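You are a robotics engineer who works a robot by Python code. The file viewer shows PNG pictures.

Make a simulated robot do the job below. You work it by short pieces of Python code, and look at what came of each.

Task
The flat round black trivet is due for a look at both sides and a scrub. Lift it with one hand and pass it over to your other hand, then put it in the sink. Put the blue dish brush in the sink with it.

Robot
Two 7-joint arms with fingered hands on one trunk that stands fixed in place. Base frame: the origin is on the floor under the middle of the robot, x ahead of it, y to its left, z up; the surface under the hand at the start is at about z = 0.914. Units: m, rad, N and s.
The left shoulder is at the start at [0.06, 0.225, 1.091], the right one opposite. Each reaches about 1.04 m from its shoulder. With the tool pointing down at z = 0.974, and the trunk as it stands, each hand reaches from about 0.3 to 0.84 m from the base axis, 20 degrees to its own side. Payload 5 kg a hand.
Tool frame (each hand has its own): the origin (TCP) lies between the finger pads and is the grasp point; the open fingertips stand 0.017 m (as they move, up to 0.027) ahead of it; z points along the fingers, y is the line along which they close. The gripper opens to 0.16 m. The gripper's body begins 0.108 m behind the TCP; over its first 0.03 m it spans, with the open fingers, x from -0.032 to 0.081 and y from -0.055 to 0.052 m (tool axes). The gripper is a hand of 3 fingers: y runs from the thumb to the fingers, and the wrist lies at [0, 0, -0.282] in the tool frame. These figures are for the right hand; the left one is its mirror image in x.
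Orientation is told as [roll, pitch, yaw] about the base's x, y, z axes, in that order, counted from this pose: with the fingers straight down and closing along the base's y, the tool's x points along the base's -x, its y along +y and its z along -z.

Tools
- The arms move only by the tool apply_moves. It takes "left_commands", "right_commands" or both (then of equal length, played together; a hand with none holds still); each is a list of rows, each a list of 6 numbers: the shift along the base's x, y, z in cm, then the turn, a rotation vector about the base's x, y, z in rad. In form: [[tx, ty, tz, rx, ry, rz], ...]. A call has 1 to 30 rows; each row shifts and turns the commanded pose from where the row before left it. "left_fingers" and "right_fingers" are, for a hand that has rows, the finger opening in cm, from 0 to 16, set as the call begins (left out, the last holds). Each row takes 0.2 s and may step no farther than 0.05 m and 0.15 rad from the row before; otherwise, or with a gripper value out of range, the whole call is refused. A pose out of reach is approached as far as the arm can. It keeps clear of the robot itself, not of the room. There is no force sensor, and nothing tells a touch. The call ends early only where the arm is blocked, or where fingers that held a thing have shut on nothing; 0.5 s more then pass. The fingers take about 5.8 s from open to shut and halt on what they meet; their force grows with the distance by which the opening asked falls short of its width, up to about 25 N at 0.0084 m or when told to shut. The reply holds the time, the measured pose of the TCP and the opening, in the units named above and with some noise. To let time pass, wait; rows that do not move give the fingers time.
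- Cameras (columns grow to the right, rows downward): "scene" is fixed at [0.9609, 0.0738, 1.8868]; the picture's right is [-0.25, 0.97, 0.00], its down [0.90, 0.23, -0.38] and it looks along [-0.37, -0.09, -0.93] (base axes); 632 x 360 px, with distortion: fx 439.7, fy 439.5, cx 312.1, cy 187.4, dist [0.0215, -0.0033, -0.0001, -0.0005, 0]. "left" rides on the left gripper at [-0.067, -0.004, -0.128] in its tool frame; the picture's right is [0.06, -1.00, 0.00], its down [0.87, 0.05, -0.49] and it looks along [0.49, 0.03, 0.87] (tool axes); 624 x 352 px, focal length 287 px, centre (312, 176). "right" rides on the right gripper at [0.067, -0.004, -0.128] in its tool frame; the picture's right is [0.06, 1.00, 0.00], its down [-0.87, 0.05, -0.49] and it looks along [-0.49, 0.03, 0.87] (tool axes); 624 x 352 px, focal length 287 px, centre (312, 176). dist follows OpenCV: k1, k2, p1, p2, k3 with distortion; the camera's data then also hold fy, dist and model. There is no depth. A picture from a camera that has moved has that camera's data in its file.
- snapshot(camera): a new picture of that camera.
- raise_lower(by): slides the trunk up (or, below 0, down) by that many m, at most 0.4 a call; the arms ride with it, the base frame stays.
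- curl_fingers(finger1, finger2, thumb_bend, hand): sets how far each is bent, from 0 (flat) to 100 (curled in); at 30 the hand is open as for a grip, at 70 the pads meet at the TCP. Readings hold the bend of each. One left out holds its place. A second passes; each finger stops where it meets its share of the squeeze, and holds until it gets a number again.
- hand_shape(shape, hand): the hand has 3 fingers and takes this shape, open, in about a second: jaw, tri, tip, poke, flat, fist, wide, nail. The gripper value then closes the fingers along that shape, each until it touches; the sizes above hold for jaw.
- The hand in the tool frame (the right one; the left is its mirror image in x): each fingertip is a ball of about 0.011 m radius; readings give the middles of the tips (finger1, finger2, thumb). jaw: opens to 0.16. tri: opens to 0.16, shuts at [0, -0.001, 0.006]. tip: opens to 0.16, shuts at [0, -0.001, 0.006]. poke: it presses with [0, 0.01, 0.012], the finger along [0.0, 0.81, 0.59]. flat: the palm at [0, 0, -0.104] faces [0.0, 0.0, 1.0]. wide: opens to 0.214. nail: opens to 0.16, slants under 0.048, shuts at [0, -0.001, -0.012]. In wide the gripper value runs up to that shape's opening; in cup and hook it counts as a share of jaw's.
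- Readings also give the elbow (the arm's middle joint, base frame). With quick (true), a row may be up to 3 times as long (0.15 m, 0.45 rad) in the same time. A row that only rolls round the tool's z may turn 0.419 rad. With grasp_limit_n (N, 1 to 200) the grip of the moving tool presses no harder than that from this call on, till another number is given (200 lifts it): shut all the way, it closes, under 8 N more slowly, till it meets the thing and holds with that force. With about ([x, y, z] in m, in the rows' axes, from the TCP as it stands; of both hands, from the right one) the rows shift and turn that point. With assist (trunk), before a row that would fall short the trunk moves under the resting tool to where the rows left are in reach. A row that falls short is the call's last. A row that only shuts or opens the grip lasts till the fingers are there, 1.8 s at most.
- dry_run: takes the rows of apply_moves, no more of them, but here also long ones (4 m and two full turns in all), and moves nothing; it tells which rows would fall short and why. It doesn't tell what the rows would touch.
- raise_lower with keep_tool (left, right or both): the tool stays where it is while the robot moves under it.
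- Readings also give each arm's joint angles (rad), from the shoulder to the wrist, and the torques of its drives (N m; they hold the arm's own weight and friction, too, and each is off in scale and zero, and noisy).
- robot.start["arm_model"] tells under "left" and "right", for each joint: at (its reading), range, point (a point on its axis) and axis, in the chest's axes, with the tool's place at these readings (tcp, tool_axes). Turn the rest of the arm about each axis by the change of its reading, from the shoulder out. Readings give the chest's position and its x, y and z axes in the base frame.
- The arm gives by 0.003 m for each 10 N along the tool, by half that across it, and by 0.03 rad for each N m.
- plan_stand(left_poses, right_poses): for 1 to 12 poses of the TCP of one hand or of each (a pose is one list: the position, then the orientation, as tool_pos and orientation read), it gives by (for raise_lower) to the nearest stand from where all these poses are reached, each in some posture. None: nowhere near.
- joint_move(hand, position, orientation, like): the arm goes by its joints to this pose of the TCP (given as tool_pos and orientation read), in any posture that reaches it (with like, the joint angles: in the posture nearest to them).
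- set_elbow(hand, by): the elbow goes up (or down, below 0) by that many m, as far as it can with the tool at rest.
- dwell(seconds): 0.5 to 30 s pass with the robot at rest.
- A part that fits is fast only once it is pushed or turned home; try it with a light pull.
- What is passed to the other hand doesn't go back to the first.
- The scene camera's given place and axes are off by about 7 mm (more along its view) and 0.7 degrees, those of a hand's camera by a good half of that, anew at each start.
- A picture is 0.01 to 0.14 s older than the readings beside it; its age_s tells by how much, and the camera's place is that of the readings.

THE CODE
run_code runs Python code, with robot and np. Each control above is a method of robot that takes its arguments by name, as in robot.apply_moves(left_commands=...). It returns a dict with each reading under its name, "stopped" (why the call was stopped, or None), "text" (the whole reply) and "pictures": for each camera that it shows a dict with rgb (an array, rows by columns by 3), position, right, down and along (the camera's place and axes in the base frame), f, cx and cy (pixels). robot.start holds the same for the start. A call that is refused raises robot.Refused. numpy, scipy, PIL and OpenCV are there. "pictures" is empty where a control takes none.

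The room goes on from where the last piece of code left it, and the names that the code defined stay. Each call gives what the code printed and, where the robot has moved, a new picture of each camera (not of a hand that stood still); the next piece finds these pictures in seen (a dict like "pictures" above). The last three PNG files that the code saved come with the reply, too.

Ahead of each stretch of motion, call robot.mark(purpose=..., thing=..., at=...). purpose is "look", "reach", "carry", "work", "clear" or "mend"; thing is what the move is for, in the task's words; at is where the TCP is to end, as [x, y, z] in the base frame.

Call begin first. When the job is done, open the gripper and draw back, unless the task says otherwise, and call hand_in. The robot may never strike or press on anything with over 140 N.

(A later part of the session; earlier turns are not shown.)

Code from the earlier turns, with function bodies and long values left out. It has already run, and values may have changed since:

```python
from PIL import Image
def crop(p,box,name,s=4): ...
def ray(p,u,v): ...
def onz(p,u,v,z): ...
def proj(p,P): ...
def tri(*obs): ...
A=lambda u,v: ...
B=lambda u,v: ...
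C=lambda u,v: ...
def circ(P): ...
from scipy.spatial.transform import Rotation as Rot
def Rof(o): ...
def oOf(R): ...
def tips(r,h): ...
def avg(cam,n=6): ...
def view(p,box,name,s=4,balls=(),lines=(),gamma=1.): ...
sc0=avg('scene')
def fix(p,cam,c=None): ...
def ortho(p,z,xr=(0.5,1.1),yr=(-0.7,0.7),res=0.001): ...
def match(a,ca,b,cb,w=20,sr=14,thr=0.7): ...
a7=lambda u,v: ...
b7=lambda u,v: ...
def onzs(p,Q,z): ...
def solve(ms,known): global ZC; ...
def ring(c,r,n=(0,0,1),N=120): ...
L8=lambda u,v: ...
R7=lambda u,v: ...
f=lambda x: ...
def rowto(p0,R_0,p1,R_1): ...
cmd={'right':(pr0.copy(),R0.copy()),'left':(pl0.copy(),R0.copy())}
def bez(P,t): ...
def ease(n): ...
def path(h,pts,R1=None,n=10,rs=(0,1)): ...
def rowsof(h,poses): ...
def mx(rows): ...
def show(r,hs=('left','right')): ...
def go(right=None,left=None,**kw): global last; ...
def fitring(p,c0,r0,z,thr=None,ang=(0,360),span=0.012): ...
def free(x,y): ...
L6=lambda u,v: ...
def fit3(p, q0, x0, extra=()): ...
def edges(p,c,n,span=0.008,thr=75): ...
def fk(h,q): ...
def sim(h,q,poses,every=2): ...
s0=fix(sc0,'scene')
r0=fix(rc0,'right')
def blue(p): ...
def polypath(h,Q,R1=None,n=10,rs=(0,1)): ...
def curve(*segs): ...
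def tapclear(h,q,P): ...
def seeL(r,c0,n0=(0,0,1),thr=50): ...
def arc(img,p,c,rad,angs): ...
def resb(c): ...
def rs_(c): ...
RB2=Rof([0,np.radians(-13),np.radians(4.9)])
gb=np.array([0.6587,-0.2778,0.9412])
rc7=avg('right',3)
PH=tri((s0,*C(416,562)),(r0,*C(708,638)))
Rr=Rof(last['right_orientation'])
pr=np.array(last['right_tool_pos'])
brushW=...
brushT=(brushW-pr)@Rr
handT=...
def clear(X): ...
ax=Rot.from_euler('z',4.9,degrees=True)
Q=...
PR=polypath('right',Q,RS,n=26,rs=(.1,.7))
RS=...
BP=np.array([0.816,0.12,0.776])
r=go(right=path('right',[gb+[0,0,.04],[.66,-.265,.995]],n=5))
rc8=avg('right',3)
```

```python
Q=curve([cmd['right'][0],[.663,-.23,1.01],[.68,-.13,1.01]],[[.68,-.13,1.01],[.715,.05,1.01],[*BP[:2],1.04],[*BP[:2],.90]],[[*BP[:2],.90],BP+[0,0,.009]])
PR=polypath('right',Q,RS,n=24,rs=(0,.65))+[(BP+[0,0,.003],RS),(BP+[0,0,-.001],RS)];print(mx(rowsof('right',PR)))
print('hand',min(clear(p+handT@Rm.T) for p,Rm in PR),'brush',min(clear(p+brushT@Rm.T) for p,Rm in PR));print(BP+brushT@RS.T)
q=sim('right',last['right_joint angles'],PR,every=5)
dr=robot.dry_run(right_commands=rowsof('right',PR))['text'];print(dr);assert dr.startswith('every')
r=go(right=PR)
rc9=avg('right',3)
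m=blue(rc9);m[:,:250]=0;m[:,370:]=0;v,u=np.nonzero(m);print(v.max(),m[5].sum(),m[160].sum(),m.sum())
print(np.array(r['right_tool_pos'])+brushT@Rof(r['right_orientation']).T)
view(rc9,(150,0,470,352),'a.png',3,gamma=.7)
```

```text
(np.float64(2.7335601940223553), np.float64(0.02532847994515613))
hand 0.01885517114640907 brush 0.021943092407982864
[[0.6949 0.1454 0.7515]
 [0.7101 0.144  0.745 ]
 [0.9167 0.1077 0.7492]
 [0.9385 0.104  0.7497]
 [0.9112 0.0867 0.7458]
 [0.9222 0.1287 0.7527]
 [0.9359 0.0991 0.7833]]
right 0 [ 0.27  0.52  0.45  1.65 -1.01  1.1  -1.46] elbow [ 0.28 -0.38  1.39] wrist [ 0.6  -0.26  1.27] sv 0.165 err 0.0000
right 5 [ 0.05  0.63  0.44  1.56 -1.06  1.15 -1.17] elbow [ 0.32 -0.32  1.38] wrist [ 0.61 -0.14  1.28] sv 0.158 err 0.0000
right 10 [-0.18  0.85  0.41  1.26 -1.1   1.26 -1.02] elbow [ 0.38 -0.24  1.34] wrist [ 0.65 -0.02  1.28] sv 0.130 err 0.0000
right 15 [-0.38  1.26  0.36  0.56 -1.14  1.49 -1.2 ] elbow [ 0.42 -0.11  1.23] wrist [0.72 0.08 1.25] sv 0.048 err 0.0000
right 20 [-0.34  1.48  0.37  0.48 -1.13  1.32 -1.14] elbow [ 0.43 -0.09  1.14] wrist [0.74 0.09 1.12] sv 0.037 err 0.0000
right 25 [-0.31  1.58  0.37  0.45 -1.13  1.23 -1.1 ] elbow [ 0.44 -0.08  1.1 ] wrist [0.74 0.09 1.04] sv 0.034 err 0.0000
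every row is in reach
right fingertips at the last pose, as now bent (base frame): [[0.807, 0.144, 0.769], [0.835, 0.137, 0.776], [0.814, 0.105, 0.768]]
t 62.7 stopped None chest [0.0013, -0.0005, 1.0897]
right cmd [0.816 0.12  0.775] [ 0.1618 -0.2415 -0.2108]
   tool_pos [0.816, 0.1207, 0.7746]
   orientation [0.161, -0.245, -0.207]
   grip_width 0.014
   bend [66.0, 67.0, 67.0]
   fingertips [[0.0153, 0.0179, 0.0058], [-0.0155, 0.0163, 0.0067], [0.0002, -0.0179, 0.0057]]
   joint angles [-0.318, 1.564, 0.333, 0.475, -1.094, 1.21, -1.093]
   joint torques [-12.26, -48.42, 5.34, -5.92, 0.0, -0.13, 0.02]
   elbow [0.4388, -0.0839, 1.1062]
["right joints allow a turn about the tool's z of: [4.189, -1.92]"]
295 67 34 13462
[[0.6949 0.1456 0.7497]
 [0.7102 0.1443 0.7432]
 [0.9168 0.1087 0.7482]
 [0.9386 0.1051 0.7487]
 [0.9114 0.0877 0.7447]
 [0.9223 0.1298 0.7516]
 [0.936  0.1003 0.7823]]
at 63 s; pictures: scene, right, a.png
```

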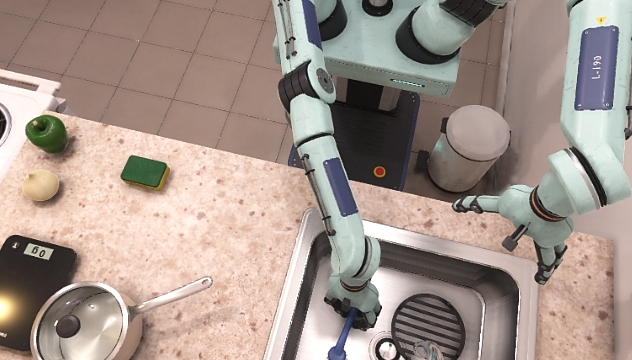

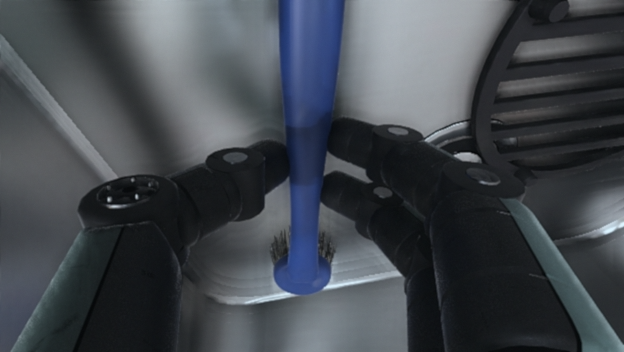

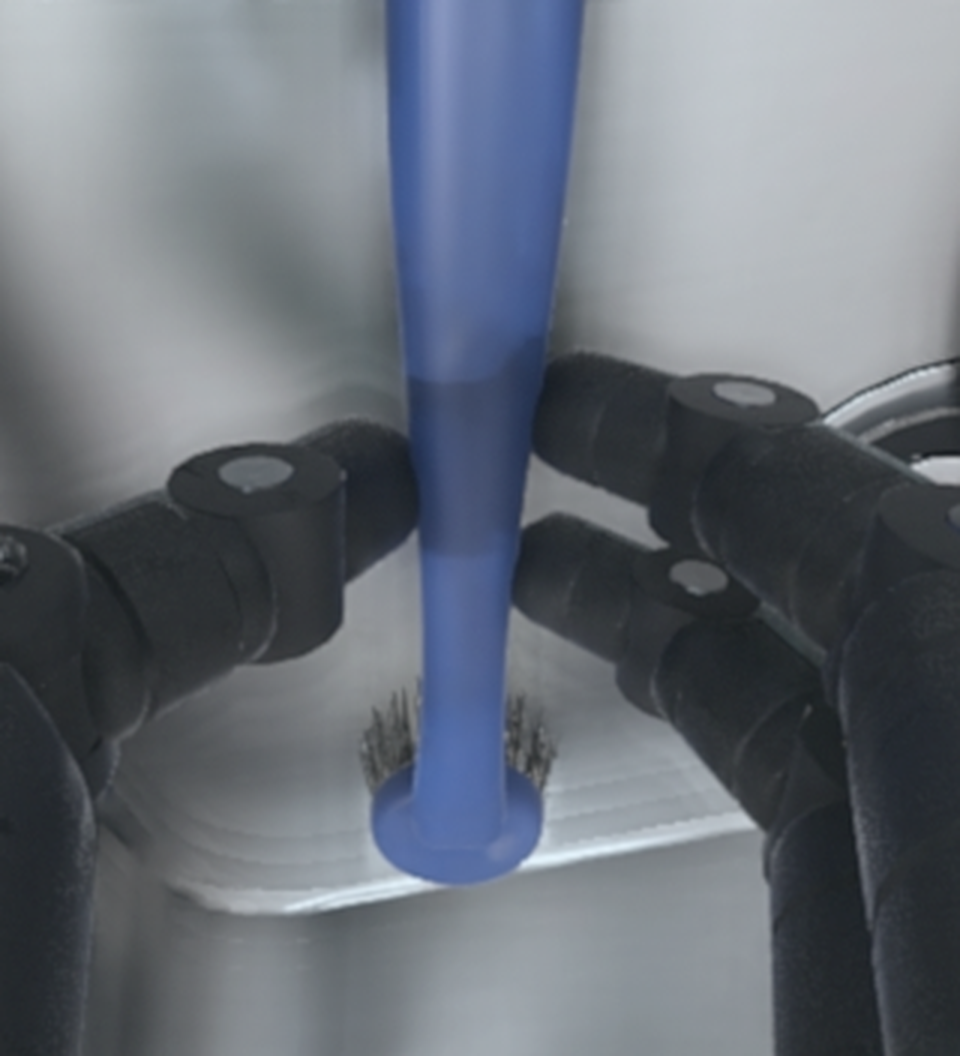

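```python
ro=[0.66,-0.04,1.08]
robot.mark(purpose='clear',thing='blue dish brush',at=ro)
r=go(right=[cmd['right']],right_fingers=4.5)
PR=path('right',[[.812,.12,.95],[.78,.10,1.04],ro],n=14);print(mx(rowsof('right',PR)),min(clear(p+handT@Rm.T) for p,Rm in PR))
dr=robot.dry_run(right_commands=rowsof('right',PR))['text'];print(dr);assert dr.startswith('every')
r=go(right=PR,right_fingers=12)
scE=avg('scene',4)
view(scE,(0,0,632,360),'a.png',2)
Image.fromarray(np.clip(np.abs(scE['rgb'].astype(int)-sc0['rgb'])*2,0,255).astype(np.uint8)).resize((1264,720)).save('b.png')
view(avg('right',3),(0,0,624,352),'c.png',2)
```

```text
t 64.2 stopped None chest [0.0013, -0.0005, 1.0897]
right cmd [0.816 0.12  0.775] [ 0.1618 -0.2415 -0.2108]
   tool_pos [0.8161, 0.1211, 0.7751]
   orientation [0.161, -0.245, -0.207]
   grip_width 0.0436
   bend [59.0, 59.0, 59.0]
   fingertips [[0.0148, 0.0324, 0.0074], [-0.0157, 0.0328, 0.006], [0.0001, -0.0336, 0.0048]]
   joint angles [-0.318, 1.562, 0.333, 0.475, -1.094, 1.208, -1.093]
   joint torques [-11.52, -47.24, 5.65, -6.24, -0.02, -0.04, 0.08]
   elbow [0.4388, -0.0839, 1.1062]
["right joints allow a turn about the tool's z of: [4.189, -1.92]"]
(np.float64(3.4091839852883123), np.float64(0.0)) 0.01962972433422633
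every row is in reach
right fingertips at the last pose, as now bent (base frame): [[0.653, -0.002, 1.075], [0.681, -0.009, 1.083], [0.655, -0.071, 1.07]]
t 67.4 stopped None chest [0.0011, -0.0006, 1.0897]
right cmd [ 0.66 -0.04  1.08] [ 0.1618 -0.2415 -0.2108]
   tool_pos [0.6603, -0.0387, 1.081]
   orientation [0.159, -0.242, -0.211]
   grip_width 0.1202
   bend [40.0, 40.0, 41.0]
   fingertips [[0.0146, 0.0695, 0.0075], [-0.0156, 0.07, 0.0072], [-0.0001, -0.0722, 0.0045]]
   joint angles [-0.113, 0.597, 0.468, 1.501, -1.037, 1.257, -0.946]
   joint torques [-8.36, -30.58, 9.67, -6.64, -0.11, -0.07, 0.02]
   elbow [0.3111, -0.2882, 1.3992]
["right joints allow a turn about the tool's z of: [6.109, -2.094]"]
at 67 s; pictures: scene, right, a.png, b.png, c.png
```

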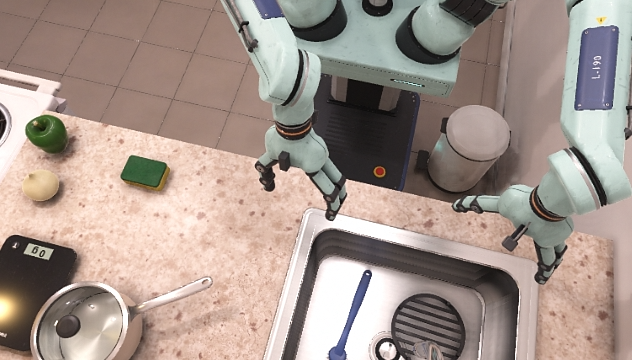

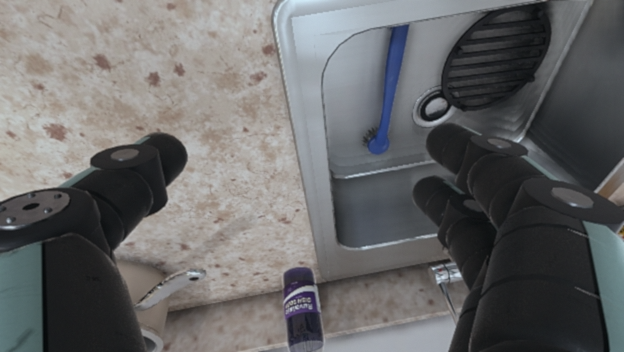

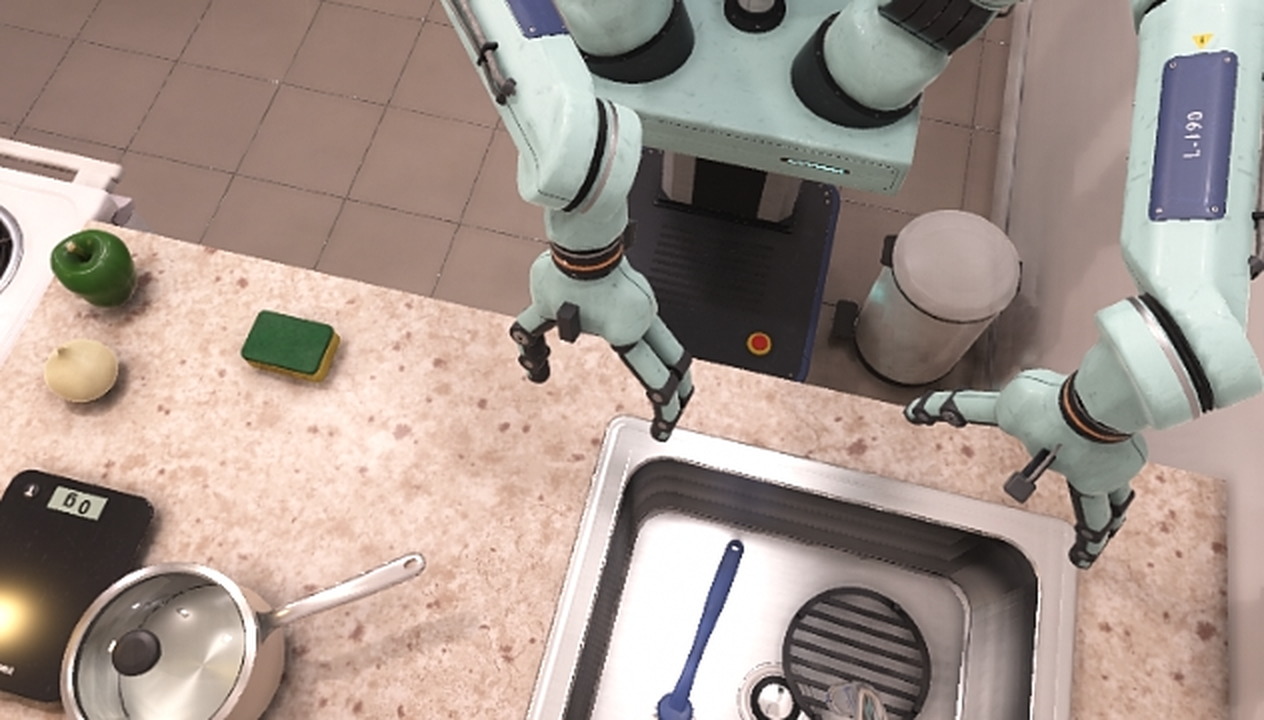

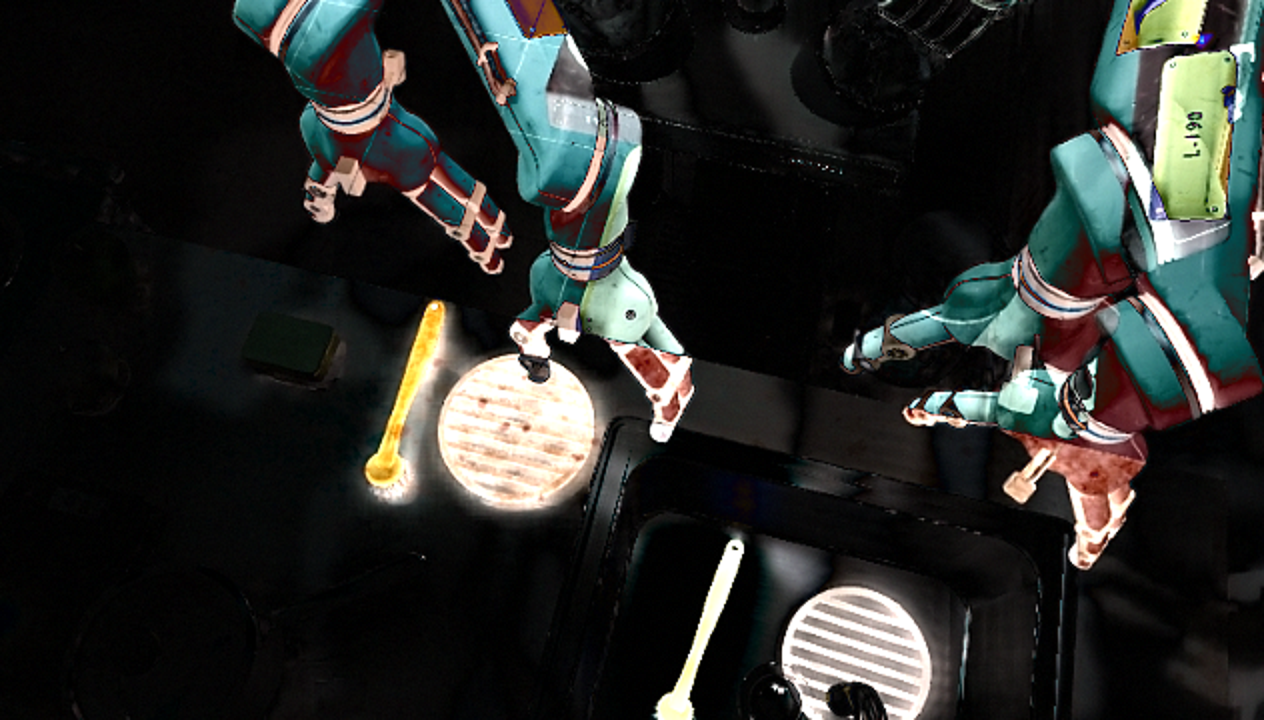

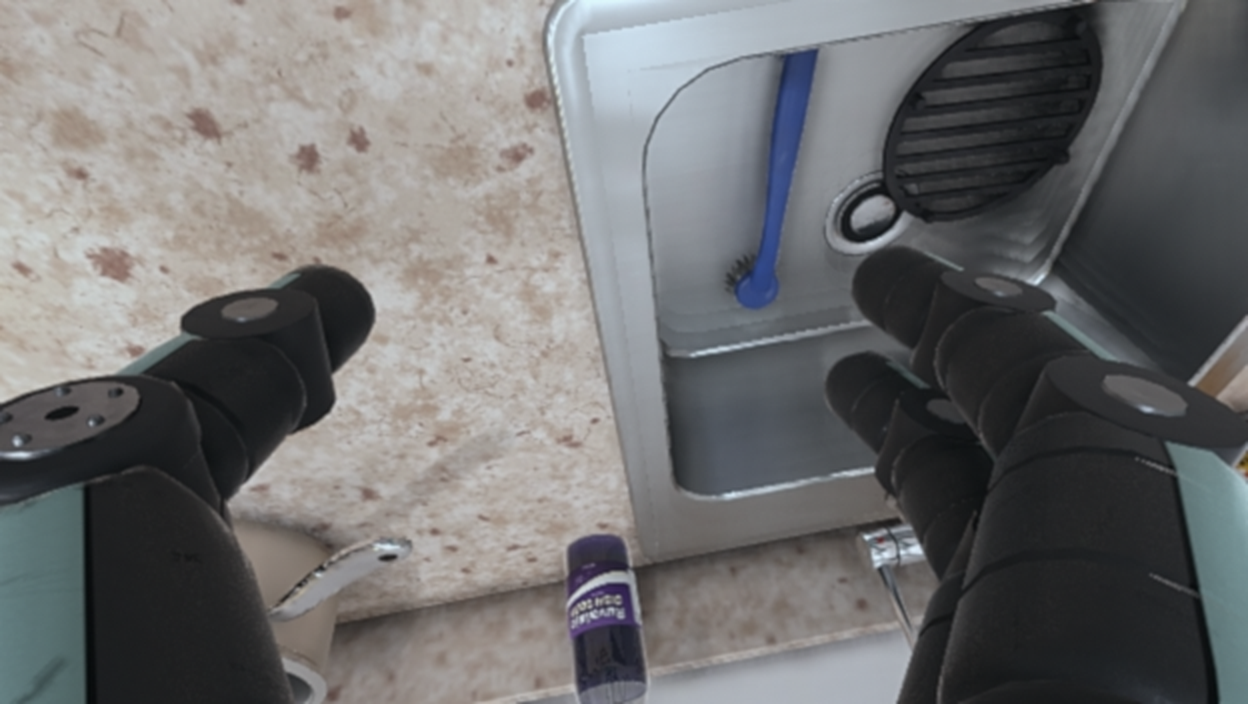

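Request:
hand_in()

```text
Handed in.
```

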